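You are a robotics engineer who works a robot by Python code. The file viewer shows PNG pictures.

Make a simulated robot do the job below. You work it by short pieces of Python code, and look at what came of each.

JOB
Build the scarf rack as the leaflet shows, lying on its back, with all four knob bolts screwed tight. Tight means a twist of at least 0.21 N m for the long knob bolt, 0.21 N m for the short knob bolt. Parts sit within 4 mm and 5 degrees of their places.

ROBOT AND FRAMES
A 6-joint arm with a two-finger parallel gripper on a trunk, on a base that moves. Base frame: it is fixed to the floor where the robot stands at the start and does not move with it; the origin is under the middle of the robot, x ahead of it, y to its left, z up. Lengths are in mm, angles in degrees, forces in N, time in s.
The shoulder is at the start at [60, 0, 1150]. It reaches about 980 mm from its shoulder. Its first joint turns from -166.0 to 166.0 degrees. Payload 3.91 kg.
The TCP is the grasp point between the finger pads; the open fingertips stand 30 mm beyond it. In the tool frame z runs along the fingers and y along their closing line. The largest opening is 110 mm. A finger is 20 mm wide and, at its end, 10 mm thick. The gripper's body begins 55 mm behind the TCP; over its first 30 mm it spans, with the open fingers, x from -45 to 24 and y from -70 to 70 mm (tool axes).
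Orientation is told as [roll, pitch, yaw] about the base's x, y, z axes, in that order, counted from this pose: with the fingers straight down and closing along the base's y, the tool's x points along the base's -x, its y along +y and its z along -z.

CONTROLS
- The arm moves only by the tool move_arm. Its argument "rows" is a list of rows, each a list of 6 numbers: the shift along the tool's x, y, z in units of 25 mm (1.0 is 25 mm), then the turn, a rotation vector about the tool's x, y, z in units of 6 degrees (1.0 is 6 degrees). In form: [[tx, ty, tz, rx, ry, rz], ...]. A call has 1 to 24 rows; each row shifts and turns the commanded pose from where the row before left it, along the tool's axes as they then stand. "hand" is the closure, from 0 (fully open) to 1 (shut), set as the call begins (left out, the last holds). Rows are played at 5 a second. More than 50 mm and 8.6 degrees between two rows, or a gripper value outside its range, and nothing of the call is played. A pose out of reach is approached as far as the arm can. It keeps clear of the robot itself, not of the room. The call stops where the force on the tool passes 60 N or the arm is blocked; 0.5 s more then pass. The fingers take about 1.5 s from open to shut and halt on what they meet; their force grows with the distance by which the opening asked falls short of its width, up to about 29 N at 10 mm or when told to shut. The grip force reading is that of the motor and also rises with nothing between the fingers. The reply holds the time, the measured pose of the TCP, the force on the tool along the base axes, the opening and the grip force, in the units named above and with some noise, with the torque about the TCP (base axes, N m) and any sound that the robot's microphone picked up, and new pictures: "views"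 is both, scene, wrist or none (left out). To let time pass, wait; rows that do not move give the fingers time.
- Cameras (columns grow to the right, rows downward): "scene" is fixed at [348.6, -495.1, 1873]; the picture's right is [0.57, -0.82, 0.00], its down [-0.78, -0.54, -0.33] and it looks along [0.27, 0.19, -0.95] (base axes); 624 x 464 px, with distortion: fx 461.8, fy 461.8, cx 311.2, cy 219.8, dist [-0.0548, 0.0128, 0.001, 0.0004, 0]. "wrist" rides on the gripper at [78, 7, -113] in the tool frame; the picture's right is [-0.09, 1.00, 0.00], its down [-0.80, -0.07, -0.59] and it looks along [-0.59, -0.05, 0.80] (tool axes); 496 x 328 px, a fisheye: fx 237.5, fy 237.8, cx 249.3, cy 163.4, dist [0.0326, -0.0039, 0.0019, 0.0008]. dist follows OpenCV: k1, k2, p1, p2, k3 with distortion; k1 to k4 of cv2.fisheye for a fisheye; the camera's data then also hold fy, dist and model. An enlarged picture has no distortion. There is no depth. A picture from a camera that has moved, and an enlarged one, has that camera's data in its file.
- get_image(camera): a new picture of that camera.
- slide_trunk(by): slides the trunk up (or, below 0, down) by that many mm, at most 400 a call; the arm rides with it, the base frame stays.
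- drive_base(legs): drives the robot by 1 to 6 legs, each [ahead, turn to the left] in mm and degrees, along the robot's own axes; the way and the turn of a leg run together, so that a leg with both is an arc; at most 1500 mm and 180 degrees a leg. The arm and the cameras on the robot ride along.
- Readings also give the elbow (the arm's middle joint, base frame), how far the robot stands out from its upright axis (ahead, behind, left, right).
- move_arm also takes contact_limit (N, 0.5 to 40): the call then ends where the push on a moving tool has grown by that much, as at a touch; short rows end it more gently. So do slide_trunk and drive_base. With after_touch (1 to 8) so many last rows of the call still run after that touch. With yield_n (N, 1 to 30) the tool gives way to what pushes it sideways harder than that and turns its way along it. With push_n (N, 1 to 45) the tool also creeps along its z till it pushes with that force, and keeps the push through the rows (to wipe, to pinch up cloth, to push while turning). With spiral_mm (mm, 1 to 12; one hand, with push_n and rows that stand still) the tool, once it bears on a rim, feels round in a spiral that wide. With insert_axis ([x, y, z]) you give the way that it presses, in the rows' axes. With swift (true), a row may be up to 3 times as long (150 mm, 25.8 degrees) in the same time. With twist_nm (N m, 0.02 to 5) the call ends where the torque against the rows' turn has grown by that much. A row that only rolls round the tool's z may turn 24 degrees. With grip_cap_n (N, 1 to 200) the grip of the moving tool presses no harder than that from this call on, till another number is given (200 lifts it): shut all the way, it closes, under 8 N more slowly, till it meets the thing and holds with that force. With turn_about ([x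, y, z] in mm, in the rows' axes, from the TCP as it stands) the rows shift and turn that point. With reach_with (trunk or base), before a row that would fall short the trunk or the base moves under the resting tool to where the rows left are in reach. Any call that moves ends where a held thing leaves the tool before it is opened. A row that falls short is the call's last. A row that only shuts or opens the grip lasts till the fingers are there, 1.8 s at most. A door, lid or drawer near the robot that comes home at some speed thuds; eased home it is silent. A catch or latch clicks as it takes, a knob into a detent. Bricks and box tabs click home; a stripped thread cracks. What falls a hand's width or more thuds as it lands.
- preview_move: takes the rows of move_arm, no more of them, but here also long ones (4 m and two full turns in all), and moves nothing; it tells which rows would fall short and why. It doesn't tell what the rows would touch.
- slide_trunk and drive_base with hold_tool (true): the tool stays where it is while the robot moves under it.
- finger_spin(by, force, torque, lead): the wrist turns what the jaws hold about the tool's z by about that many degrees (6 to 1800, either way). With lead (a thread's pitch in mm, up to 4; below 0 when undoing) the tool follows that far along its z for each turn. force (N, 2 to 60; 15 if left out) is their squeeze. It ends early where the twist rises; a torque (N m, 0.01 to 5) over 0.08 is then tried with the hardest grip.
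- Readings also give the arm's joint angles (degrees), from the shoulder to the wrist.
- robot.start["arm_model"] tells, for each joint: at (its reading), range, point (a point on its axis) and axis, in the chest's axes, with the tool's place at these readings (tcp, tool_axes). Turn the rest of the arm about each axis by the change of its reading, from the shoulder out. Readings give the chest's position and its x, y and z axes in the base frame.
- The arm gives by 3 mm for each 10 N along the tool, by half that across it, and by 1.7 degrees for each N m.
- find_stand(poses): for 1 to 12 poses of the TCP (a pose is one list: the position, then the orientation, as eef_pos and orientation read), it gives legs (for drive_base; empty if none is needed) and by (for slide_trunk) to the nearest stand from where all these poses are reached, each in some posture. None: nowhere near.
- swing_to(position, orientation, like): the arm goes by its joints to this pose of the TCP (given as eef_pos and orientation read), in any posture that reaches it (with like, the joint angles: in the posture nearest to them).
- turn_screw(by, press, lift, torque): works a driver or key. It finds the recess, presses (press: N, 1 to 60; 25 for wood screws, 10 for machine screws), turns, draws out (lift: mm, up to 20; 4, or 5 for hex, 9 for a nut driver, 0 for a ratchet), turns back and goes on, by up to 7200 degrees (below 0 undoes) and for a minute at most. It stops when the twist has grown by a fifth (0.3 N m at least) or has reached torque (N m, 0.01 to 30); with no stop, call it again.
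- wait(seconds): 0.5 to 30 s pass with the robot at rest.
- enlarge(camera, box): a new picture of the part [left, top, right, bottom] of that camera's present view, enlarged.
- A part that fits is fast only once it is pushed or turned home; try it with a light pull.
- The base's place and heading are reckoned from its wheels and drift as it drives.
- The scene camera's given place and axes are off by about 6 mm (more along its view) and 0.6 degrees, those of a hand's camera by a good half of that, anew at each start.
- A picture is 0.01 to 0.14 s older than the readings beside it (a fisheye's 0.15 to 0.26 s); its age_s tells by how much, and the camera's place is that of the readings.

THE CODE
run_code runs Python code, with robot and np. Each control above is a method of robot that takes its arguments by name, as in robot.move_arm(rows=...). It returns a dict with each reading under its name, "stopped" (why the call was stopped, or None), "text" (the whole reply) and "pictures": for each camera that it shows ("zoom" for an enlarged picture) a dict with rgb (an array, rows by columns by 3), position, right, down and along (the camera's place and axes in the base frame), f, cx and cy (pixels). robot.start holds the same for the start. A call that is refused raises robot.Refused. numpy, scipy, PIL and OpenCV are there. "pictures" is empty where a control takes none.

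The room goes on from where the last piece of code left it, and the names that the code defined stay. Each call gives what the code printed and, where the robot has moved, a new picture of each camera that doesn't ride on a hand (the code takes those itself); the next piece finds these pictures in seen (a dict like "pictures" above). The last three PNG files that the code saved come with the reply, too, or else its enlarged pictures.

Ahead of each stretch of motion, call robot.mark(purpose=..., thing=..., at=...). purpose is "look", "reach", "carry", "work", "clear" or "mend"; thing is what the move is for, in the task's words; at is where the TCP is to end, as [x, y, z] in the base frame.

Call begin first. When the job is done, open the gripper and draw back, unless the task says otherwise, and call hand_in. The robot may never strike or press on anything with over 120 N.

Request:
begin()

```text
The code runs in /workdir/runs/start0.
clock: 0.0
eef_pos: [323.1, -283.5, 1167.4]
orientation: [0.0, -0.1, 0.0]
contact_force: [0.5, -0.3, -0.6]
wrist_torque: [0.04, -0.02, 0.02]
grip_width: 110.1
gripper_force: 0.0
joint angles: [47.4, 3.0, 0.0, 121.0, 0.0, 56.0, -47.4]
elbow: [100.2, -42.7, 1548.6]
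trunk travel left (down, up): [-575.0, 35.0]
robot x, y, heading: [0.1, -1.1, -0.3]
stands out: [380.0, 260.0, 263.0, 354.0]
chest position: [-0.2, -0.5, 1149.4]
chest axes: [[1.0, 0.0001, 0.0], [-0.0001, 1.0, 0.0], [0.0, 0.0, 1.0]]
at 0 s; pictures: scene
```

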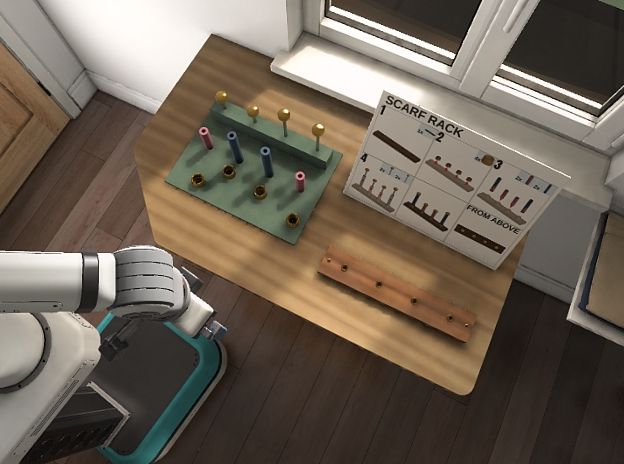

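```python
from PIL import Image
import cv2
print(robot.start.keys())
print(robot.start["arm_model"])
for k,v in robot.start['pictures'].items():
    print(k, {a:b for a,b in v.items() if a!='rgb'})
r=robot.enlarge(camera='scene', box=[335,80,580,280])
Image.fromarray(r['pictures']['zoom']['rgb']).save('leaf.png')
print({a:b for a,b in r['pictures']['zoom'].items() if a!='rgb'}, r['pictures']['zoom']['rgb'].shape)
r=robot.enlarge(camera='scene', box=[155,75,355,255])
Image.fromarray(r['pictures']['zoom']['rgb']).save('tray.png')
r=robot.enlarge(camera='scene', box=[305,230,490,355])
Image.fromarray(r['pictures']['zoom']['rgb']).save('board.png')
```

```text
dict_keys(['stopped', 'text', 'clock', 'eef_pos', 'orientation', 'contact_force', 'wrist_torque', 'grip_width', 'gripper_force', 'joint angles', 'elbow', 'trunk travel left (down, up)', 'robot x, y, heading', 'stands out', 'chest position', 'chest axes', 'pictures', 'arm_model'])
{'at': [47.35, 2.96, 0.0, 121.0, 0.0, 56.04, -47.36], 'range': [[-164.0, 164.0], [-84.0, 118.0], [0.0, 0.0], [2.0, 147.0], [-164.0, 164.0], [-115.0, 115.0], [-172.0, 172.0]], 'point': [[60.0, 0.0, -159.8], [60.0, 0.0, 0.2], [64.2, -4.6, 120.0], [99.5, -43.0, 397.7], [180.4, -130.7, 362.9], [321.7, -284.2, 222.4], [321.7, -284.2, 152.4]], 'axis': [[0.0, 0.0, -1.0], [0.7356, 0.6775, 0.0], [0.0, 0.0, 0.0], [0.7356, 0.6775, 0.0], [0.5619, -0.6101, -0.5586], [0.7355, 0.6775, 0.0], [0.0, 0.0, -1.0]], 'slides': [False, False, False, False, False, False, False], 'tcp': [321.7, -284.2, 17.4], 'tool_axes': [[-1.0, -0.0001, 0.0], [-0.0001, 1.0, 0.0], [0.0, 0.0, -1.0]]}
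scene {'position': array([ 348.6, -495.1, 1873. ]), 'right': array([ 0.5718, -0.8204,  0.    ]), 'down': array([-0.7757, -0.5406, -0.3256]), 'along': array([ 0.2671,  0.1862, -0.9455]), 'f': 461.8, 'cx': 311.2, 'cy': 219.8, 'fy': 461.8, 'dist': array([-0.0548,  0.0128,  0.001 ,  0.0004,  0.    ]), 'model': 'radial', 'age_s': 0.094}
wrist {'position': array([ 242. , -278.1, 1279. ]), 'right': array([ 8.820e-02,  9.961e-01, -6.000e-04]), 'down': array([ 0.801 , -0.0706,  0.5944]), 'along': array([ 0.5921, -0.053 , -0.8041]), 'f': 237.5, 'cx': 249.3, 'cy': 163.4, 'fy': 237.8, 'dist': array([ 0.0326, -0.0039,  0.0019,  0.0008]), 'model': 'fisheye', 'age_s': 0.202}
{'position': array([ 348.6, -495.1, 1873. ]), 'right': array([ 0.5718, -0.8204,  0.    ]), 'down': array([-0.7757, -0.5406, -0.3256]), 'along': array([ 0.2671,  0.1862, -0.9455]), 'f': 1036.5, 'cx': -23.2, 'cy': 321.2, 'age_s': 0.094} (458, 624, 3)
at 0 s; pictures: leaf.png, tray.png, board.png
```

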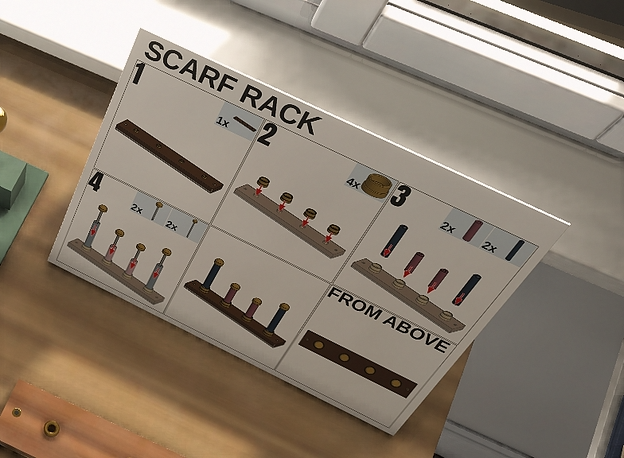

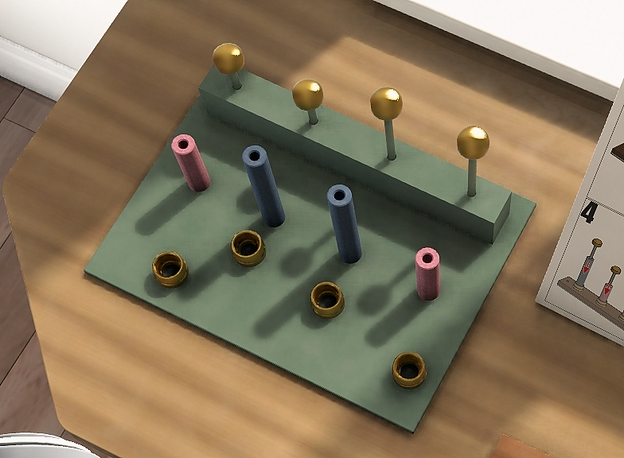

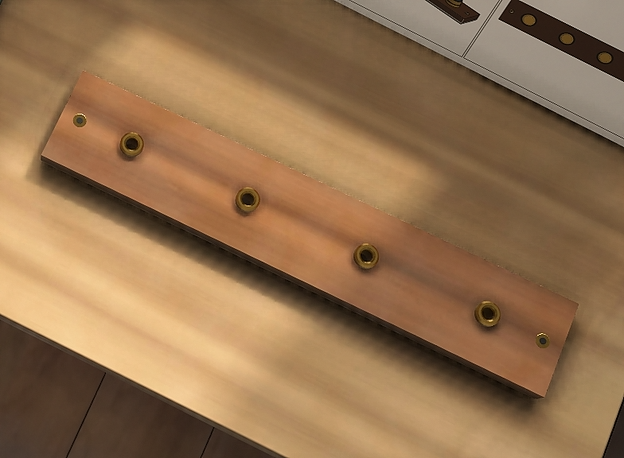

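```python
def zoom(box,name,cam='scene',up=1.6):
    r=robot.enlarge(camera=cam, box=box)
    p=r['pictures']['zoom']
    im=Image.fromarray(p['rgb'])
    if up!=1: im=im.resize((int(im.width*up),int(im.height*up)),Image.LANCZOS)
    if name: im.save(name)
    return p
z=zoom([415,120,495,200],'a.png')
z=zoom([470,145,560,235],'b.png')
z=zoom([345,148,425,225],'c.png')
```

```text
at 0 s; pictures: a.png, b.png, c.png
```

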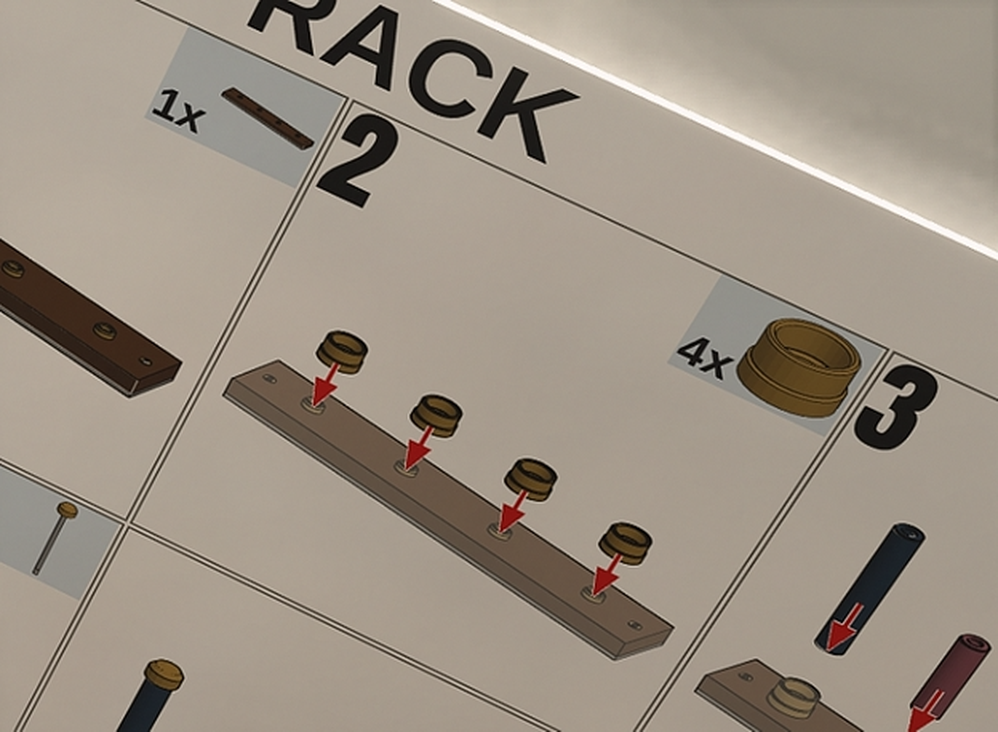

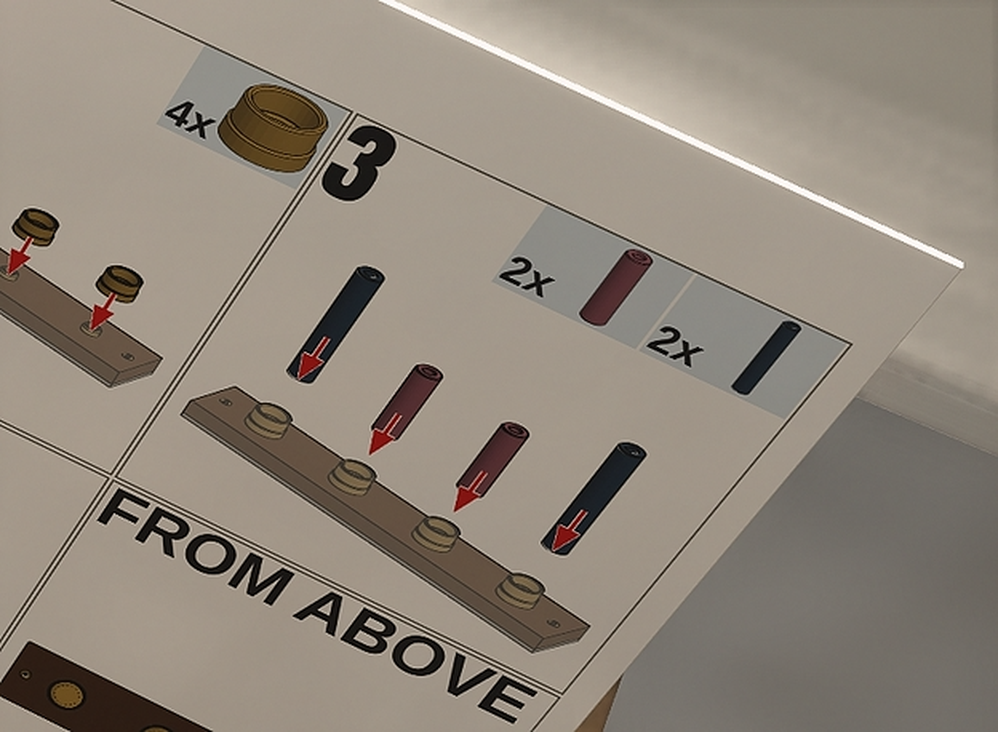

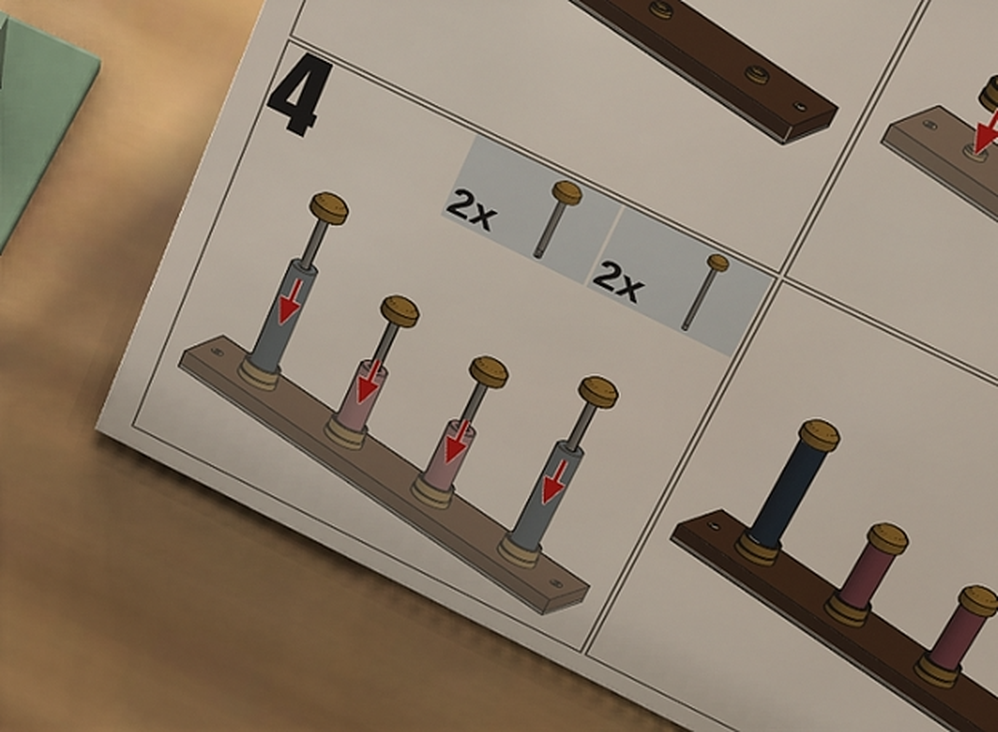

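```python
z=zoom([365,100,445,175],'a.png')
z=zoom([395,180,470,245],'b.png')
z=zoom([445,195,530,270],'c.png')
```

```text
at 0 s; pictures: a.png, b.png, c.png
```

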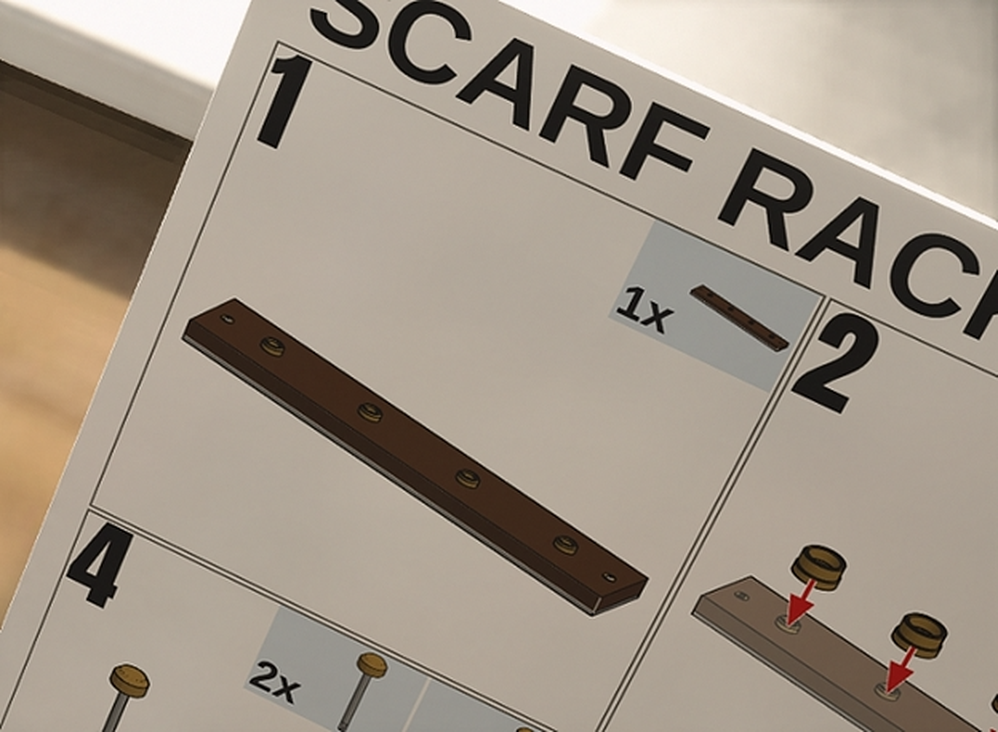

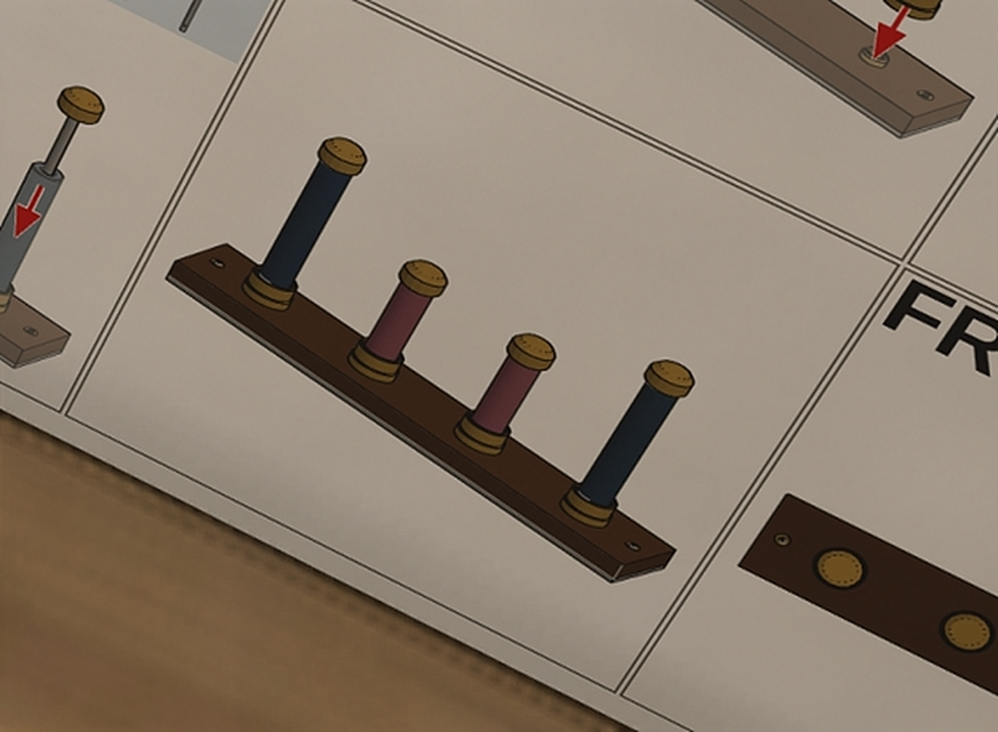

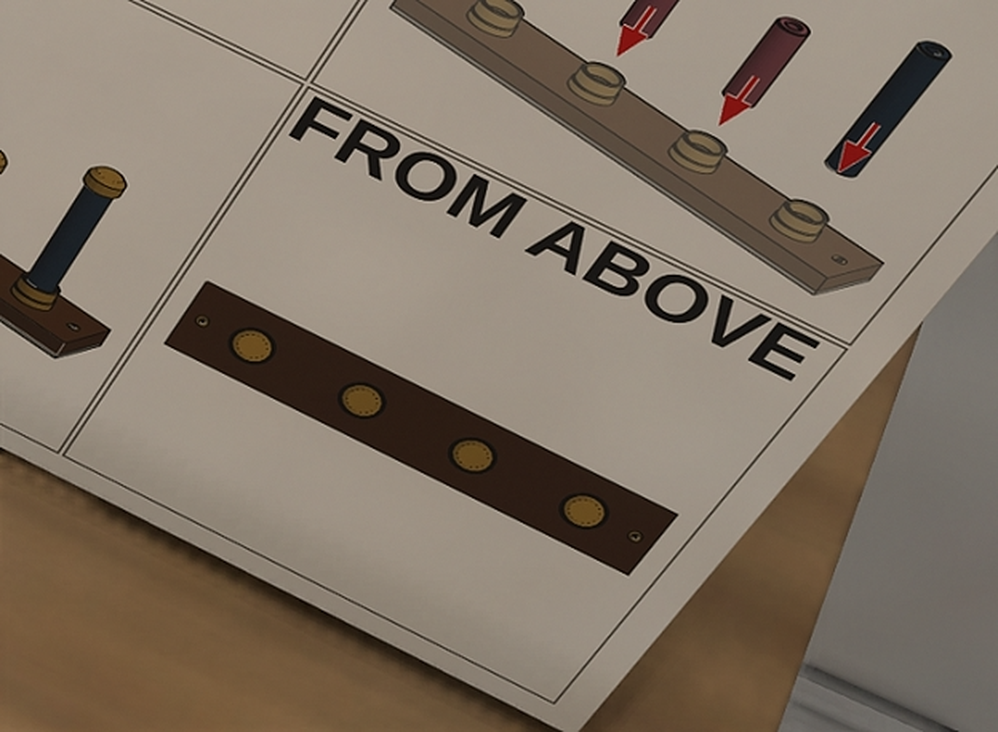

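```python
r=robot.get_image(camera='wrist')
W0=r['pictures']['wrist']
Image.fromarray(W0['rgb']).resize((992,656),Image.LANCZOS).save('a.png')
print(r['text'])
z=zoom([180,150,280,225],'b.png')
z=zoom([200,80,340,185],'c.png')
```

```text
taken
at 0 s; pictures: a.png, b.png, c.png
```

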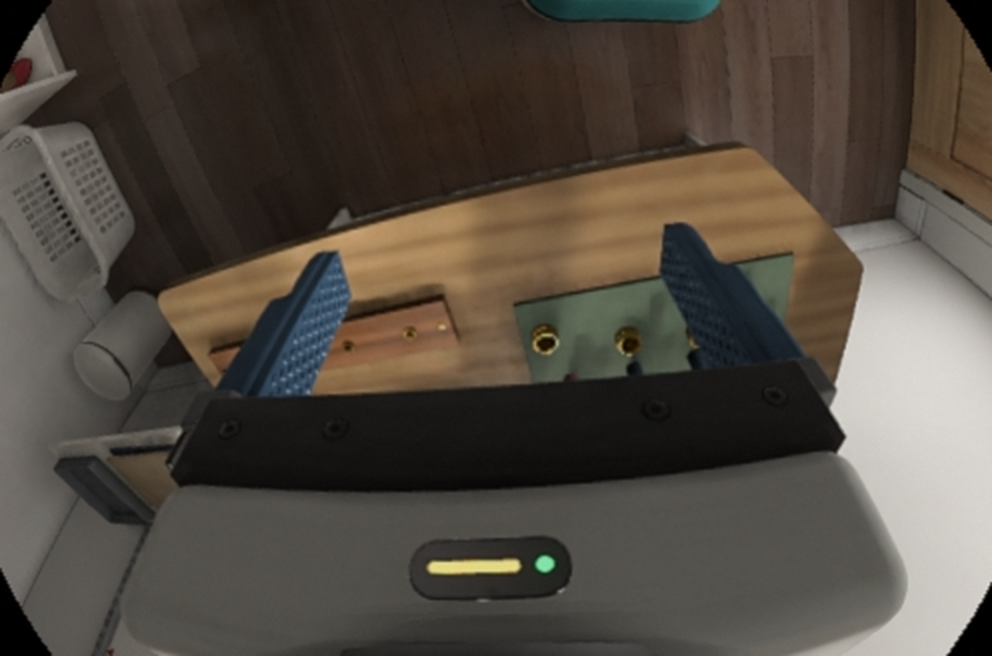

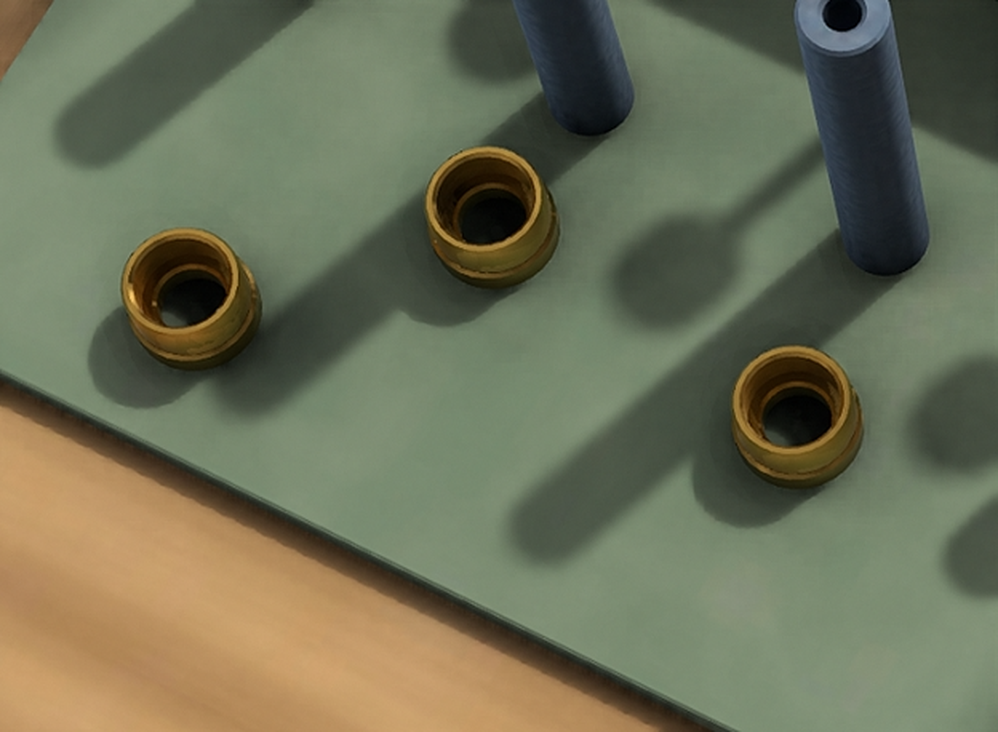

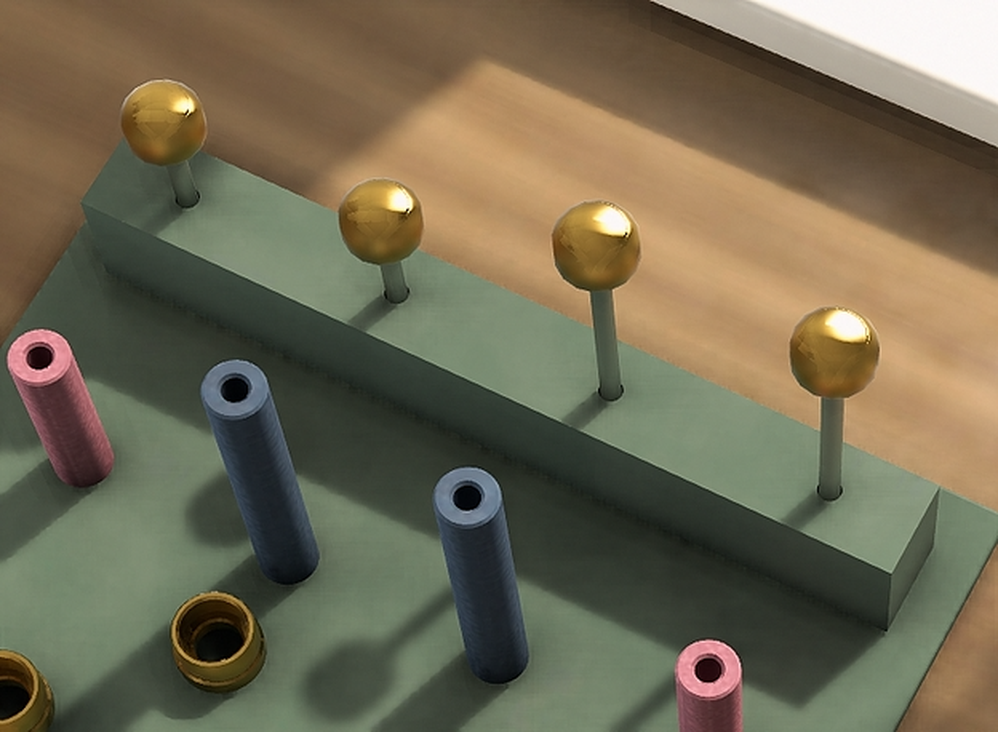

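```python
from scipy.spatial.transform import Rotation as Rot
from scipy.optimize import least_squares
def ray(p,u,v):
    f=p['f']; fy=p.get('fy',f)
    x=(u-p['cx'])/f; y=(v-p['cy'])/fy
    m=p.get('model')
    if m=='fisheye':
        k=p['dist']; rd=np.hypot(x,y); th=rd
        for _ in range(20):
            th=rd/(1+k[0]*th**2+k[1]*th**4+k[2]*th**6+k[3]*th**8)
        s=np.sin(th)/max(rd,1e-9); d=np.array([x*s,y*s,np.cos(th)])
    elif m=='radial':
        q=cv2.undistortPoints(np.array([[[x,y]]],float),np.eye(3),np.array(p['dist'])).ravel()
        d=np.array([q[0],q[1],1.])
    else: d=np.array([x,y,1.])
    D=d[0]*np.array(p['right'])+d[1]*np.array(p['down'])+d[2]*np.array(p['along'])
    return np.array(p['position'],float),D/np.linalg.norm(D)
def proj(p,X):
    X=np.atleast_2d(X)-np.array(p['position'])
    c=np.stack([X@p['right'],X@p['down'],X@p['along']],1)
    f=p['f']; fy=p.get('fy',f); m=p.get('model')
    if m=='fisheye':
        k=p['dist']; r=np.hypot(c[:,0],c[:,1]); th=np.arctan2(r,c[:,2])
        rd=th*(1+k[0]*th**2+k[1]*th**4+k[2]*th**6+k[3]*th**8)
        x=c[:,0]/r*rd; y=c[:,1]/r*rd
    else:
        x=c[:,0]/c[:,2]; y=c[:,1]/c[:,2]
        if m=='radial':
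            k1,k2,p1,p2,k3=p['dist']; r2=x*x+y*y; s=1+k1*r2+k2*r2**2+k3*r2**3
            x,y=x*s+2*p1*x*y+p2*(r2+2*x*x), y*s+p1*(r2+2*y*y)+2*p2*x*y
    return np.stack([x*f+p['cx'],y*fy+p['cy']],1)
def onz(p,u,v,z):
    o,d=ray(p,u,v); return o+d*(z-o[2])/d[2]
def tri(rs):
    A=np.zeros((3,3)); b=np.zeros(3)
    for o,d in rs:
        M=np.eye(3)-np.outer(d,d); A+=M; b+=M@o
    X=np.linalg.solve(A,b)
    return X,[round(float(np.linalg.norm(np.cross(X-o,d))),2) for o,d in rs]
np.set_printoptions(precision=2,suppress=True,linewidth=150)
wz1=zoom([245,130,335,196],'a.png','wrist',1)
wz2=zoom([150,130,240,196],'b.png','wrist',1)
sz1=zoom([250,175,390,300],'c.png','scene',1)
print(wz1['rgb'].shape,{a:b for a,b in wz1.items() if a!='rgb'})
```

```text
(496, 496, 3) {'position': array([ 242. , -278.1, 1279. ]), 'right': array([ 0.09,  1.  , -0.  ]), 'down': array([ 0.8 , -0.07,  0.59]), 'along': array([ 0.59, -0.05, -0.8 ]), 'f': 1252.6, 'cx': 22.4, 'cy': 249.8, 'age_s': 0.202}
at 0 s; pictures: a.png, b.png, c.png
```

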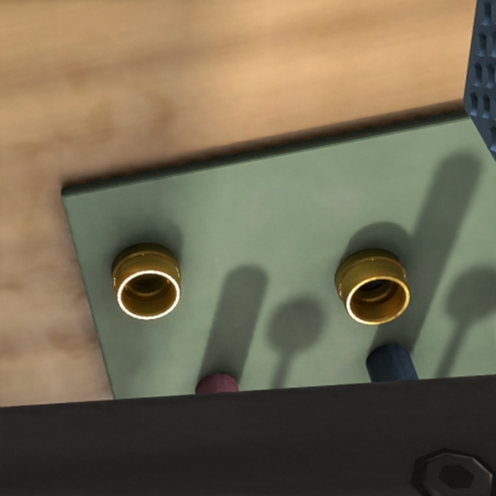

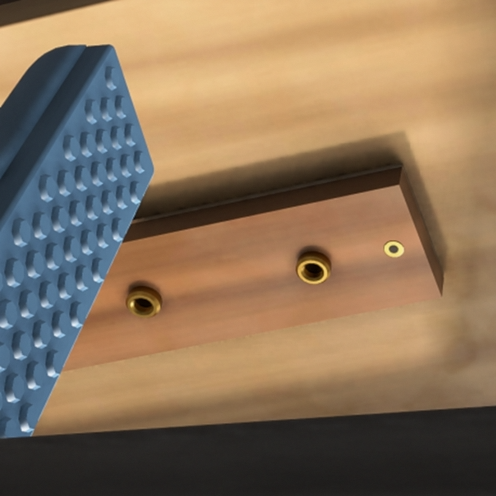

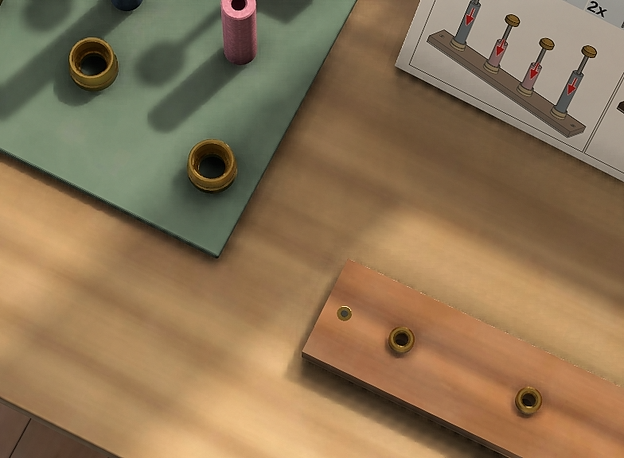

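```python
pairs={'c4':(wz1,(148,294),(211.5,159.5)),'c3':(wz1,(378,300),(91,57.5)),'traycorner':(wz1,(62,192),(218.5,255)),
'hole':(wz2,(393.5,249),(344,313.5)),'b1':(wz2,(313.5,269.5),(401.5,338)),'b2':(wz2,(143,302.5),(528,399.5)),'bc':(wz2,(401,183),(302.5,353)),'bc2':(wz2,(443,294),(347,260))}
for k,(w,a,b) in pairs.items():
    print(k,*tri([ray(w,*a),ray(sz1,*b)]))
```

```text
c4 [ 626.31 -248.1   802.79] [3.25, 3.25]
c3 [ 640.43 -136.41  801.19] [2.65, 2.65]
traycorner [ 579.54 -286.04  778.97] [3.5, 3.5]
hole [ 589.17 -379.79  800.93] [3.19, 3.19]
b1 [ 595.88 -419.85  804.35] [3.46, 3.46]
b2 [ 607.92 -508.02  805.89] [3.54, 3.54]
bc [ 553.24 -371.42  797.53] [2.41, 2.41]
bc2 [ 621.44 -360.47  797.35] [2.86, 2.86]
at 0 s; pictures: none, as the robot has not moved
```

```python
sT=zoom([155,75,355,255],None,'scene',1)
sB=zoom([305,230,490,355],None,'scene',1)
S0=robot.get_image(camera='scene')['pictures']['scene']
def vert(p,base_uv,top_uv,zb):
    B=onz(p,*base_uv,zb); o,d=ray(p,*top_uv)
    X,res=tri([(o,d),(B,np.array([0,0,1.]))]); return B,X,res
print('table',[onz(S0,*uv,778) for uv in [(157,245),(468,396),(475,385),(135,157),(212,34),(530,212)]])
print('leaflet bottom',[onz(S0,*uv,778) for uv in [(343,192),(496,269)]])
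print('sill',[onz(S0,*uv,900) for uv in [(272,68),(400,115)]])
print('base front',[onz(S0,*uv,250) for uv in [(224,365),(205,335),(170,440)]])
for uv in [(132,143.5),(247.5,198),(366,254),(487.5,312)]: print('boss',onz(sB,*uv,805))
for uv in [(168,265.5),(246.5,243.5),(326,296),(408.5,367)]: print('collar',onz(sT,*uv,802))
for b,t in [((198.5,181),(183,144.5)),((273,217),(255,156)),((349,253),(340,195)),((427,290),(427.5,258))]: print('tube',*vert(sT,b,t,782))
for b,t in [((237,86),(228,58)),((314,121),(307.5,95)),((392,157),(386.5,103)),((472,193),(473.5,142))]: print('bolt',*vert(sT,b,t,822))
print(vert(sT,(492,242),(493.5,222),782))
```

```text
table [array([385.45,  -3.72, 778.  ]), array([ 516.36, -806.48,  778.  ]), array([ 545.94, -808.17,  778.  ]), array([535.13, 205.79, 778.  ]), array([966.68, 292.91, 778.  ]), array([ 994.72, -725.34,  778.  ])]
leaflet bottom [array([ 766.34, -303.22,  778.  ]), array([ 811.7 , -721.71,  778.  ])]
sill [array([900.4 ,  10.61, 900.  ]), array([ 968.01, -326.43,  900.  ])]
base front [array([ 213.8 , -230.17,  250.  ]), array([ 254.17, -115.2 ,  250.  ]), array([ -72.6 , -231.09,  250.  ])]
boss [ 597.45 -417.59  805.  ]
boss [ 611.19 -505.43  805.  ]
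boss [ 624.91 -593.48  805.  ]
boss [ 638.3  -681.83  805.  ]
collar [576.31  15.97 802.  ]
collar [640.53 -33.7  802.  ]
collar [ 640.61 -134.24  802.  ]
collar [ 626.76 -245.22  802.  ]
tube [673.92  61.02 782.  ] [674.09  60.92 857.17] [0.2, 0.2]
tube [685.54 -28.93 782.  ] [686.31 -29.49 907.93] [0.96, 0.96]
tube [ 697.78 -118.15  782.  ] [ 698.76 -119.07  908.5 ] [1.34, 1.34]
tube [ 710.02 -207.74  782.  ] [ 710.73 -208.64  859.87] [1.15, 1.15]
bolt [771.48  77.71 822.  ] [771.47  77.73 872.51] [0.02, 0.02]
bolt [784.17 -13.4  822.  ] [783.87 -13.13 871.19] [0.4, 0.4]
bolt [ 796.22 -104.    822.  ] [ 796.26 -104.04  923.6 ] [0.05, 0.05]
bolt [ 809.16 -194.23  822.  ] [ 809.17 -194.25  922.79] [0.02, 0.02]
(array([ 792.08, -231.72,  782.  ]), array([ 792.11, -231.77,  828.33]), [0.06, 0.06])
at 0 s; pictures: 017_zoom.png, 018_zoom.png
```

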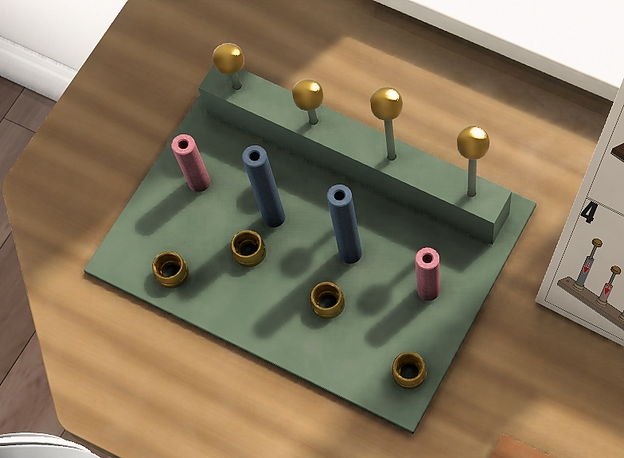

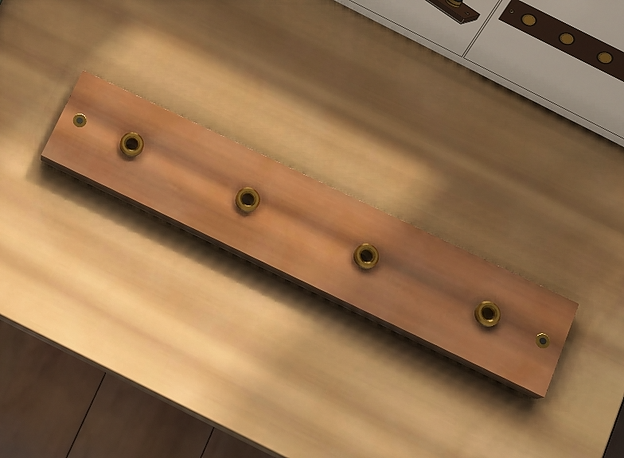

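```python
poses=[[638,-682,828,0,0,9],[638,-682,1090,0,0,9],[597,-418,828,0,0,9],[771,78,880,0,0,9],[771,78,1000,0,0,9],[809,-194,1070,0,0,9],[576,16,812,0,0,9],[674,61,850,0,0,9],[796,-104,1070,0,0,9]]
r=robot.find_stand(poses=poses); print(r)
z=zoom([140,20,400,140],'a.png','wrist',2)
for uv in [(170,108),(345,69)]: print(onz(W0,*uv,0))
for uv in [(262,0),(280,10),(340,10),(359,0)]: print(onz(W0,*uv,200))
```

```text
{'stopped': None, 'text': 'legs: [[0.0, -45.0], [318.2, 0.0], [0.0, 45.0]]\nby: 0.0', 'legs': [[0.0, -45.0], [318.2, 0.0], [0.0, 45.0]], 'by': 0.0, 'pictures': {}}
[ 733.01 -797.8     0.  ]
[576.75 229.49   0.  ]
[ 202.16 -222.36  200.  ]
[ 249.83 -149.9   200.  ]
[248.04 115.54 200.  ]
[196.15 205.99 200.  ]
at 0 s; pictures: scene, a.png
```

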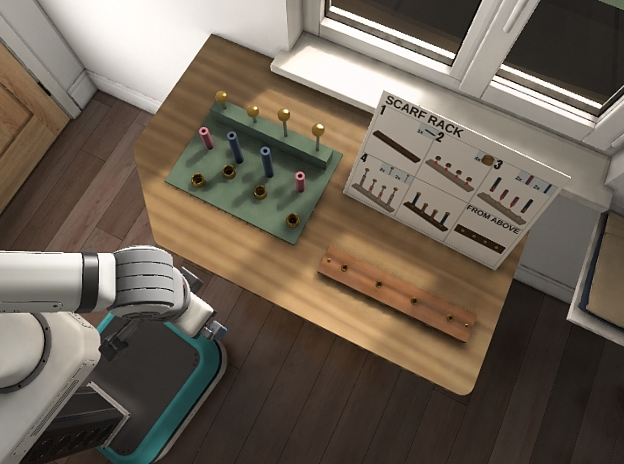

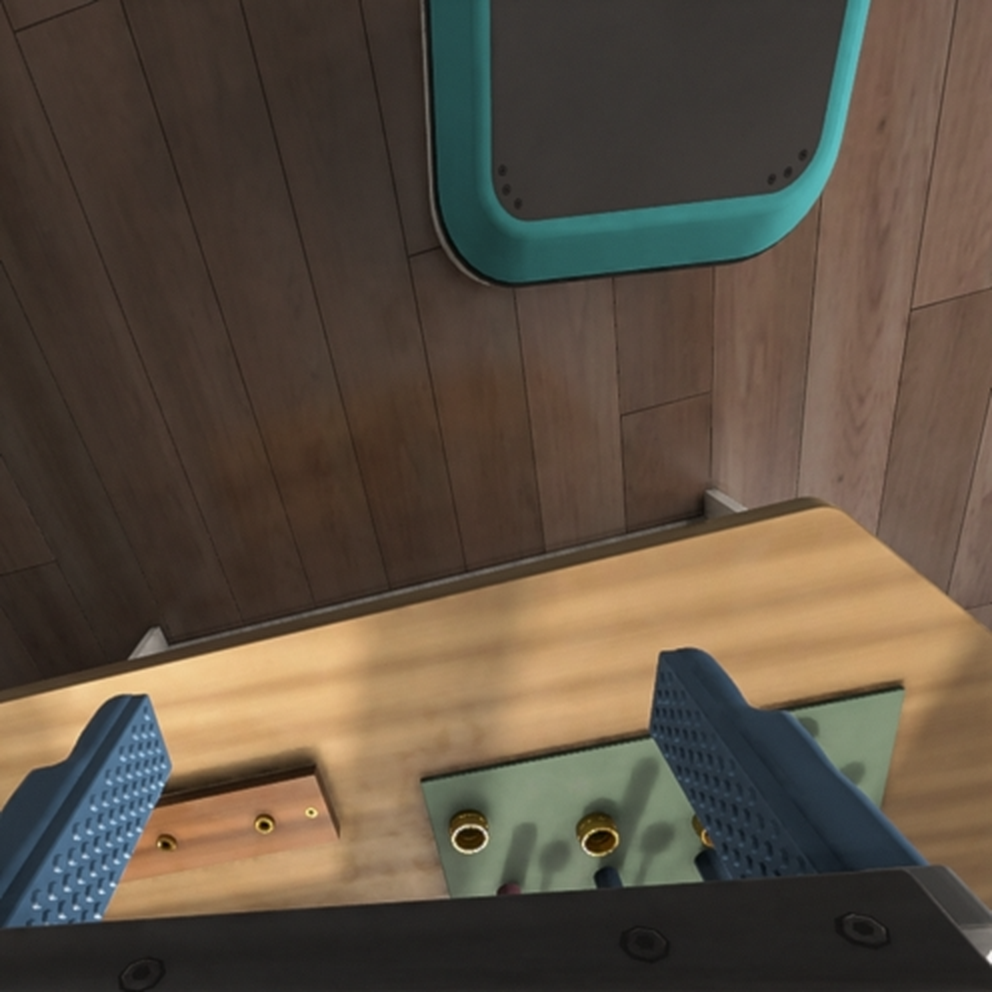

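```python
robot.mark(purpose='reach',thing='scarf rack parts',at=[515,-478,1167])
r=robot.drive_base(legs=[[0,-58],[292,0],[0,67]])
print(r['text'])
W1=robot.get_image(camera='wrist')['pictures']['wrist']
Image.fromarray(W1['rgb']).resize((992,656),Image.LANCZOS).save('a.png')
```

```text
clock: 8.5
eef_pos: [521.8, -482.6, 1166.0]
orientation: [0.0, -0.2, 9.6]
contact_force: [-0.2, 0.2, -0.2]
wrist_torque: [-0.05, -0.02, 0.02]
grip_width: 110.1
gripper_force: 0.0
joint angles: [47.4, 2.9, 0.0, 121.1, 0.2, 55.9, -47.5]
elbow: [258.2, -284.2, 1546.3]
trunk travel left (down, up): [-575.0, 35.0]
robot x, y, heading: [155.2, -256.3, 9.5]
stands out: [379.0, 260.0, 263.0, 354.0]
chest position: [156.2, -255.4, 1149.3]
chest axes: [[0.986, 0.1669, -0.0003], [-0.1669, 0.986, 0.0002], [0.0004, -0.0002, 1.0]]
at 9 s; pictures: scene, a.png
```

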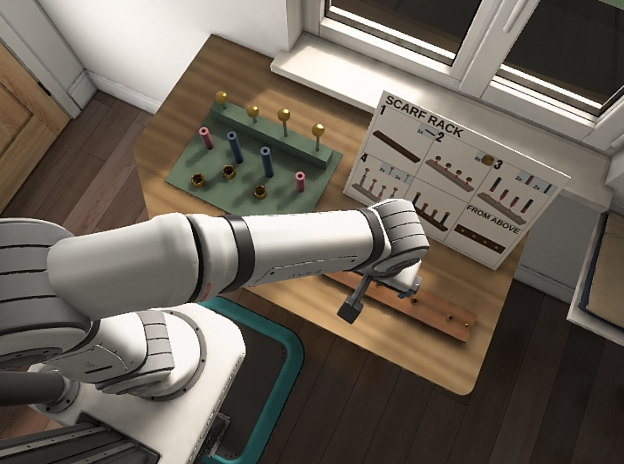

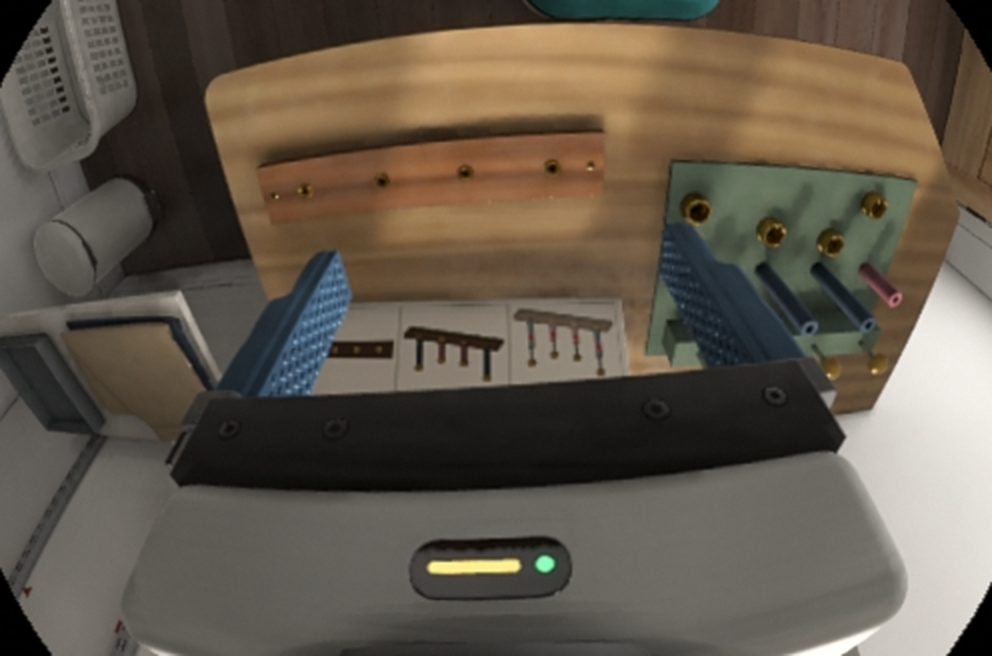

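```python
for i in range(4):
    r=robot.get_image(camera='wrist'); p=r['pictures']['wrist']; print(list(r.keys()),p['position'],np.array(p['along']).tolist(),np.array(p['right']).tolist(),p['age_s'])
def look(X,half=41,cam='wrist',ref=None):
    if ref is None: ref=robot.get_image(camera=cam)['pictures'][cam]
    u,v=proj(ref,X)[0]; H,W=ref['rgb'].shape[:2]
    box=[max(0,u-half),max(0,v-half),min(W,u+half),min(H,v+half)]
    return robot.enlarge(camera=cam,box=[float(b) for b in box])['pictures']['zoom']
def ortho(p,C,half=20,ppm=8,yaw=0):
    # top view on plane z=C[2]; picture: right=+y, down=+x (as the wrist camera sees it)
    n=int(2*half*ppm); g=(np.arange(n)-(n-1)/2)/ppm
    Y,X=np.meshgrid(g,g)
    P=np.stack([C[0]+X.ravel(),C[1]+Y.ravel(),np.full(n*n,C[2])],1)
    uv=proj(p,P).astype(np.float32).reshape(n,n,2)
    return cv2.remap(p['rgb'],uv[...,0],uv[...,1],cv2.INTER_CUBIC)
def sheet(ims,name,cols=4):
    h=max(i.shape[0] for i in ims); w=max(i.shape[1] for i in ims); rows=(len(ims)+cols-1)//cols
    S=np.zeros((rows*h,min(cols,len(ims))*w,3),np.uint8)
    for k,i in enumerate(ims): S[k//cols*h:k//cols*h+i.shape[0],k%cols*w:k%cols*w+i.shape[1]]=i
    Image.fromarray(S).save(name)
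L={'b1':[597,-418,805],'b2':[611,-505,805],'b3':[625,-593,805],'b4':[638,-682,805],'c1':[576,16,802],'c2':[640.5,-34,802],'c3':[640.6,-134,802],'c4':[627,-245,802],
't1':[674,61,857],'t2':[686,-29,908],'t3':[698,-119,908],'t4':[710,-208,857]}
L={k:np.array(v,float) for k,v in L.items()}
V={}
V['v1']={k:look(X,ref=W1) for k,X in L.items()}
sheet([ortho(V['v1'][k],L[k],30,5) for k in L],'a.png')
```

```text
['stopped', 'text', 'taken', 'pictures'] [ 441.2 -488.  1278.7] [0.5943, 0.0478, -0.8028] [-0.0799, 0.9968, 0.0003] 0.201
['stopped', 'text', 'taken', 'pictures'] [ 441.2 -488.  1278.7] [0.5943, 0.0478, -0.8028] [-0.0799, 0.9968, 0.0003] 0.201
['stopped', 'text', 'taken', 'pictures'] [ 441.2 -488.  1278.7] [0.5943, 0.0478, -0.8028] [-0.0799, 0.9968, 0.0003] 0.201
['stopped', 'text', 'taken', 'pictures'] [ 441.2 -488.  1278.7] [0.5943, 0.0478, -0.8028] [-0.0799, 0.9968, 0.0003] 0.201
at 9 s; pictures: a.png
```

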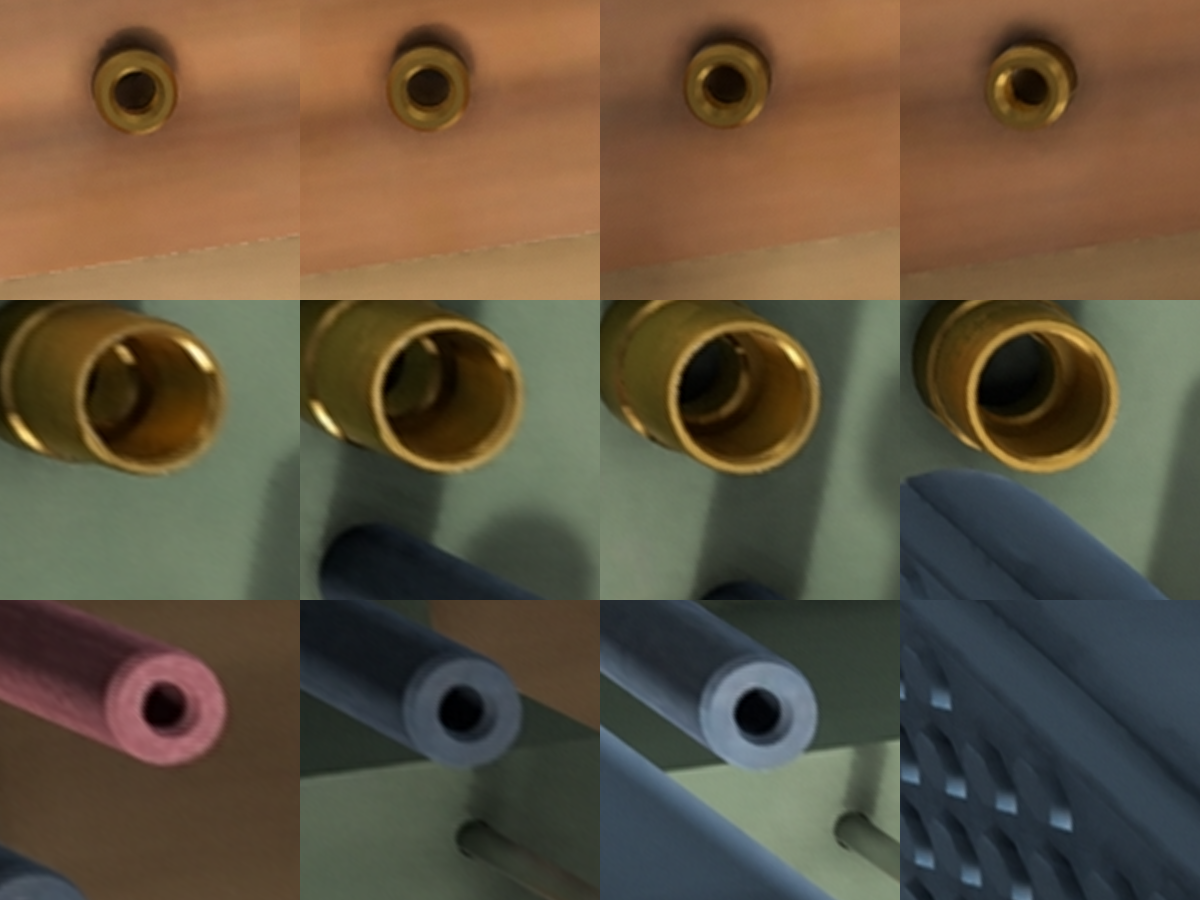

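```python
from scipy import ndimage as ndi
from scipy.optimize import minimize
R0=np.diag([-1.,1,-1])
def Rof(o): return Rot.from_euler('xyz',o,degrees=True).as_matrix()@R0
def oof(R): return Rot.from_matrix(R@R0.T).as_euler('xyz',degrees=True)
def fitc(p,C,radii,search=14,ppm=8,arc=None,show=None,scale=True):
    half=search+max(radii)+3
    im=ortho(p,C,half,ppm).astype(np.float32); n=im.shape[0]
    g=np.log(ndi.gaussian_filter(im,(1.5,1.5,0))+15)
    gx=np.stack([np.gradient(g[...,c],axis=1) for c in range(3)]); gy=np.stack([np.gradient(g[...,c],axis=0) for c in range(3)])
    th=np.radians(np.arange(0,360,4.) if arc is None else np.array(arc,float)); c,s=np.cos(th),np.sin(th)
    def score(u,v,k=1.):
        t=0
        for r in radii:
            U=u+k*r*ppm*c; Vv=v+k*r*ppm*s
            e=0
            for ch in range(3):
                e=e+(ndi.map_coordinates(gx[ch],[Vv,U],order=1)*c+ndi.map_coordinates(gy[ch],[Vv,U],order=1)*s)**2
            t+=np.mean(e**0.25)
        return t
    m=(n-1)/2; best=(-1,)
    gs=np.arange(-search,search+.01,0.5)*ppm+m
    UU,VV=np.meshgrid(gs,gs); T=np.zeros(UU.shape)
    for r in radii:
        U=np.rint(UU[...,None]+r*ppm*c).astype(int); Vv=np.rint(VV[...,None]+r*ppm*s).astype(int)
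        e=sum((gx[ch][Vv,U]*c+gy[ch][Vv,U]*s)**2 for ch in range(3)); T+=np.mean(e**0.25,-1)
    i=np.unravel_index(T.argmax(),T.shape); x0=[UU[i],VV[i],0]
    f=lambda x:-score(x[0],x[1],1+(x[2]/100 if scale else 0))
    res=minimize(f,x0,method='Nelder-Mead',options={'initial_simplex':np.array(x0)+np.vstack([np.zeros(3),2*np.eye(3)]),'xatol':.02,'fatol':1e-6})
    u,v,k=res.x; k=1+(k/100 if scale else 0)
    X=np.array([C[0]+(v-m)/ppm,C[1]+(u-m)/ppm,C[2]])
    o=im.astype(np.uint8).copy()
    for r in radii:
        for a,b in zip(c[::2],s[::2]): cv2.circle(o,(int(round(u+k*r*ppm*a)),int(round(v+k*r*ppm*b))),1,(0,255,255),-1)
    h=int((max(radii)+3)*ppm); o=o[max(0,int(v)-h):int(v)+h,max(0,int(u)-h):int(u)+h]
    if show is not None: show.append(o)
    return X,k
RAD={'b':[8.3],'c':[15,12.7],'t':[11.6]}
sh=[];F={'v1':{}}
for k in L:
    if k=='t4': continue
    X,s=fitc(V['v1'][k],L[k],RAD[k[0]],show=sh); F['v1'][k]=X; print(k,X,round(s,3))
sheet(sh,'a.png')
fz=[robot.enlarge(camera='wrist',box=b)['pictures']['zoom'] for b in ([120,110,202,192],[305,100,387,182])]
sheet([f['rgb'] for f in fz],'b.png')
```

```text
b1 [ 585.44 -420.87  805.  ] 1.019
b2 [ 598.87 -509.33  805.  ] 1.02
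b3 [ 612.33 -598.    805.  ] 1.027
b4 [ 625.79 -686.71  805.  ] 1.03
c1 [565.56  15.24 802.  ] 0.972
c2 [628.99 -35.27 802.  ] 0.966
c3 [ 630.23 -135.21  802.  ] 1.025
c4 [ 615.93 -247.16  802.  ] 0.978
t1 [665.29  64.01 857.  ] 1.025
t2 [677.93 -26.58 908.  ] 1.021
t3 [ 690.52 -117.32  908.  ] 1.018
at 9 s; pictures: a.png, b.png
```

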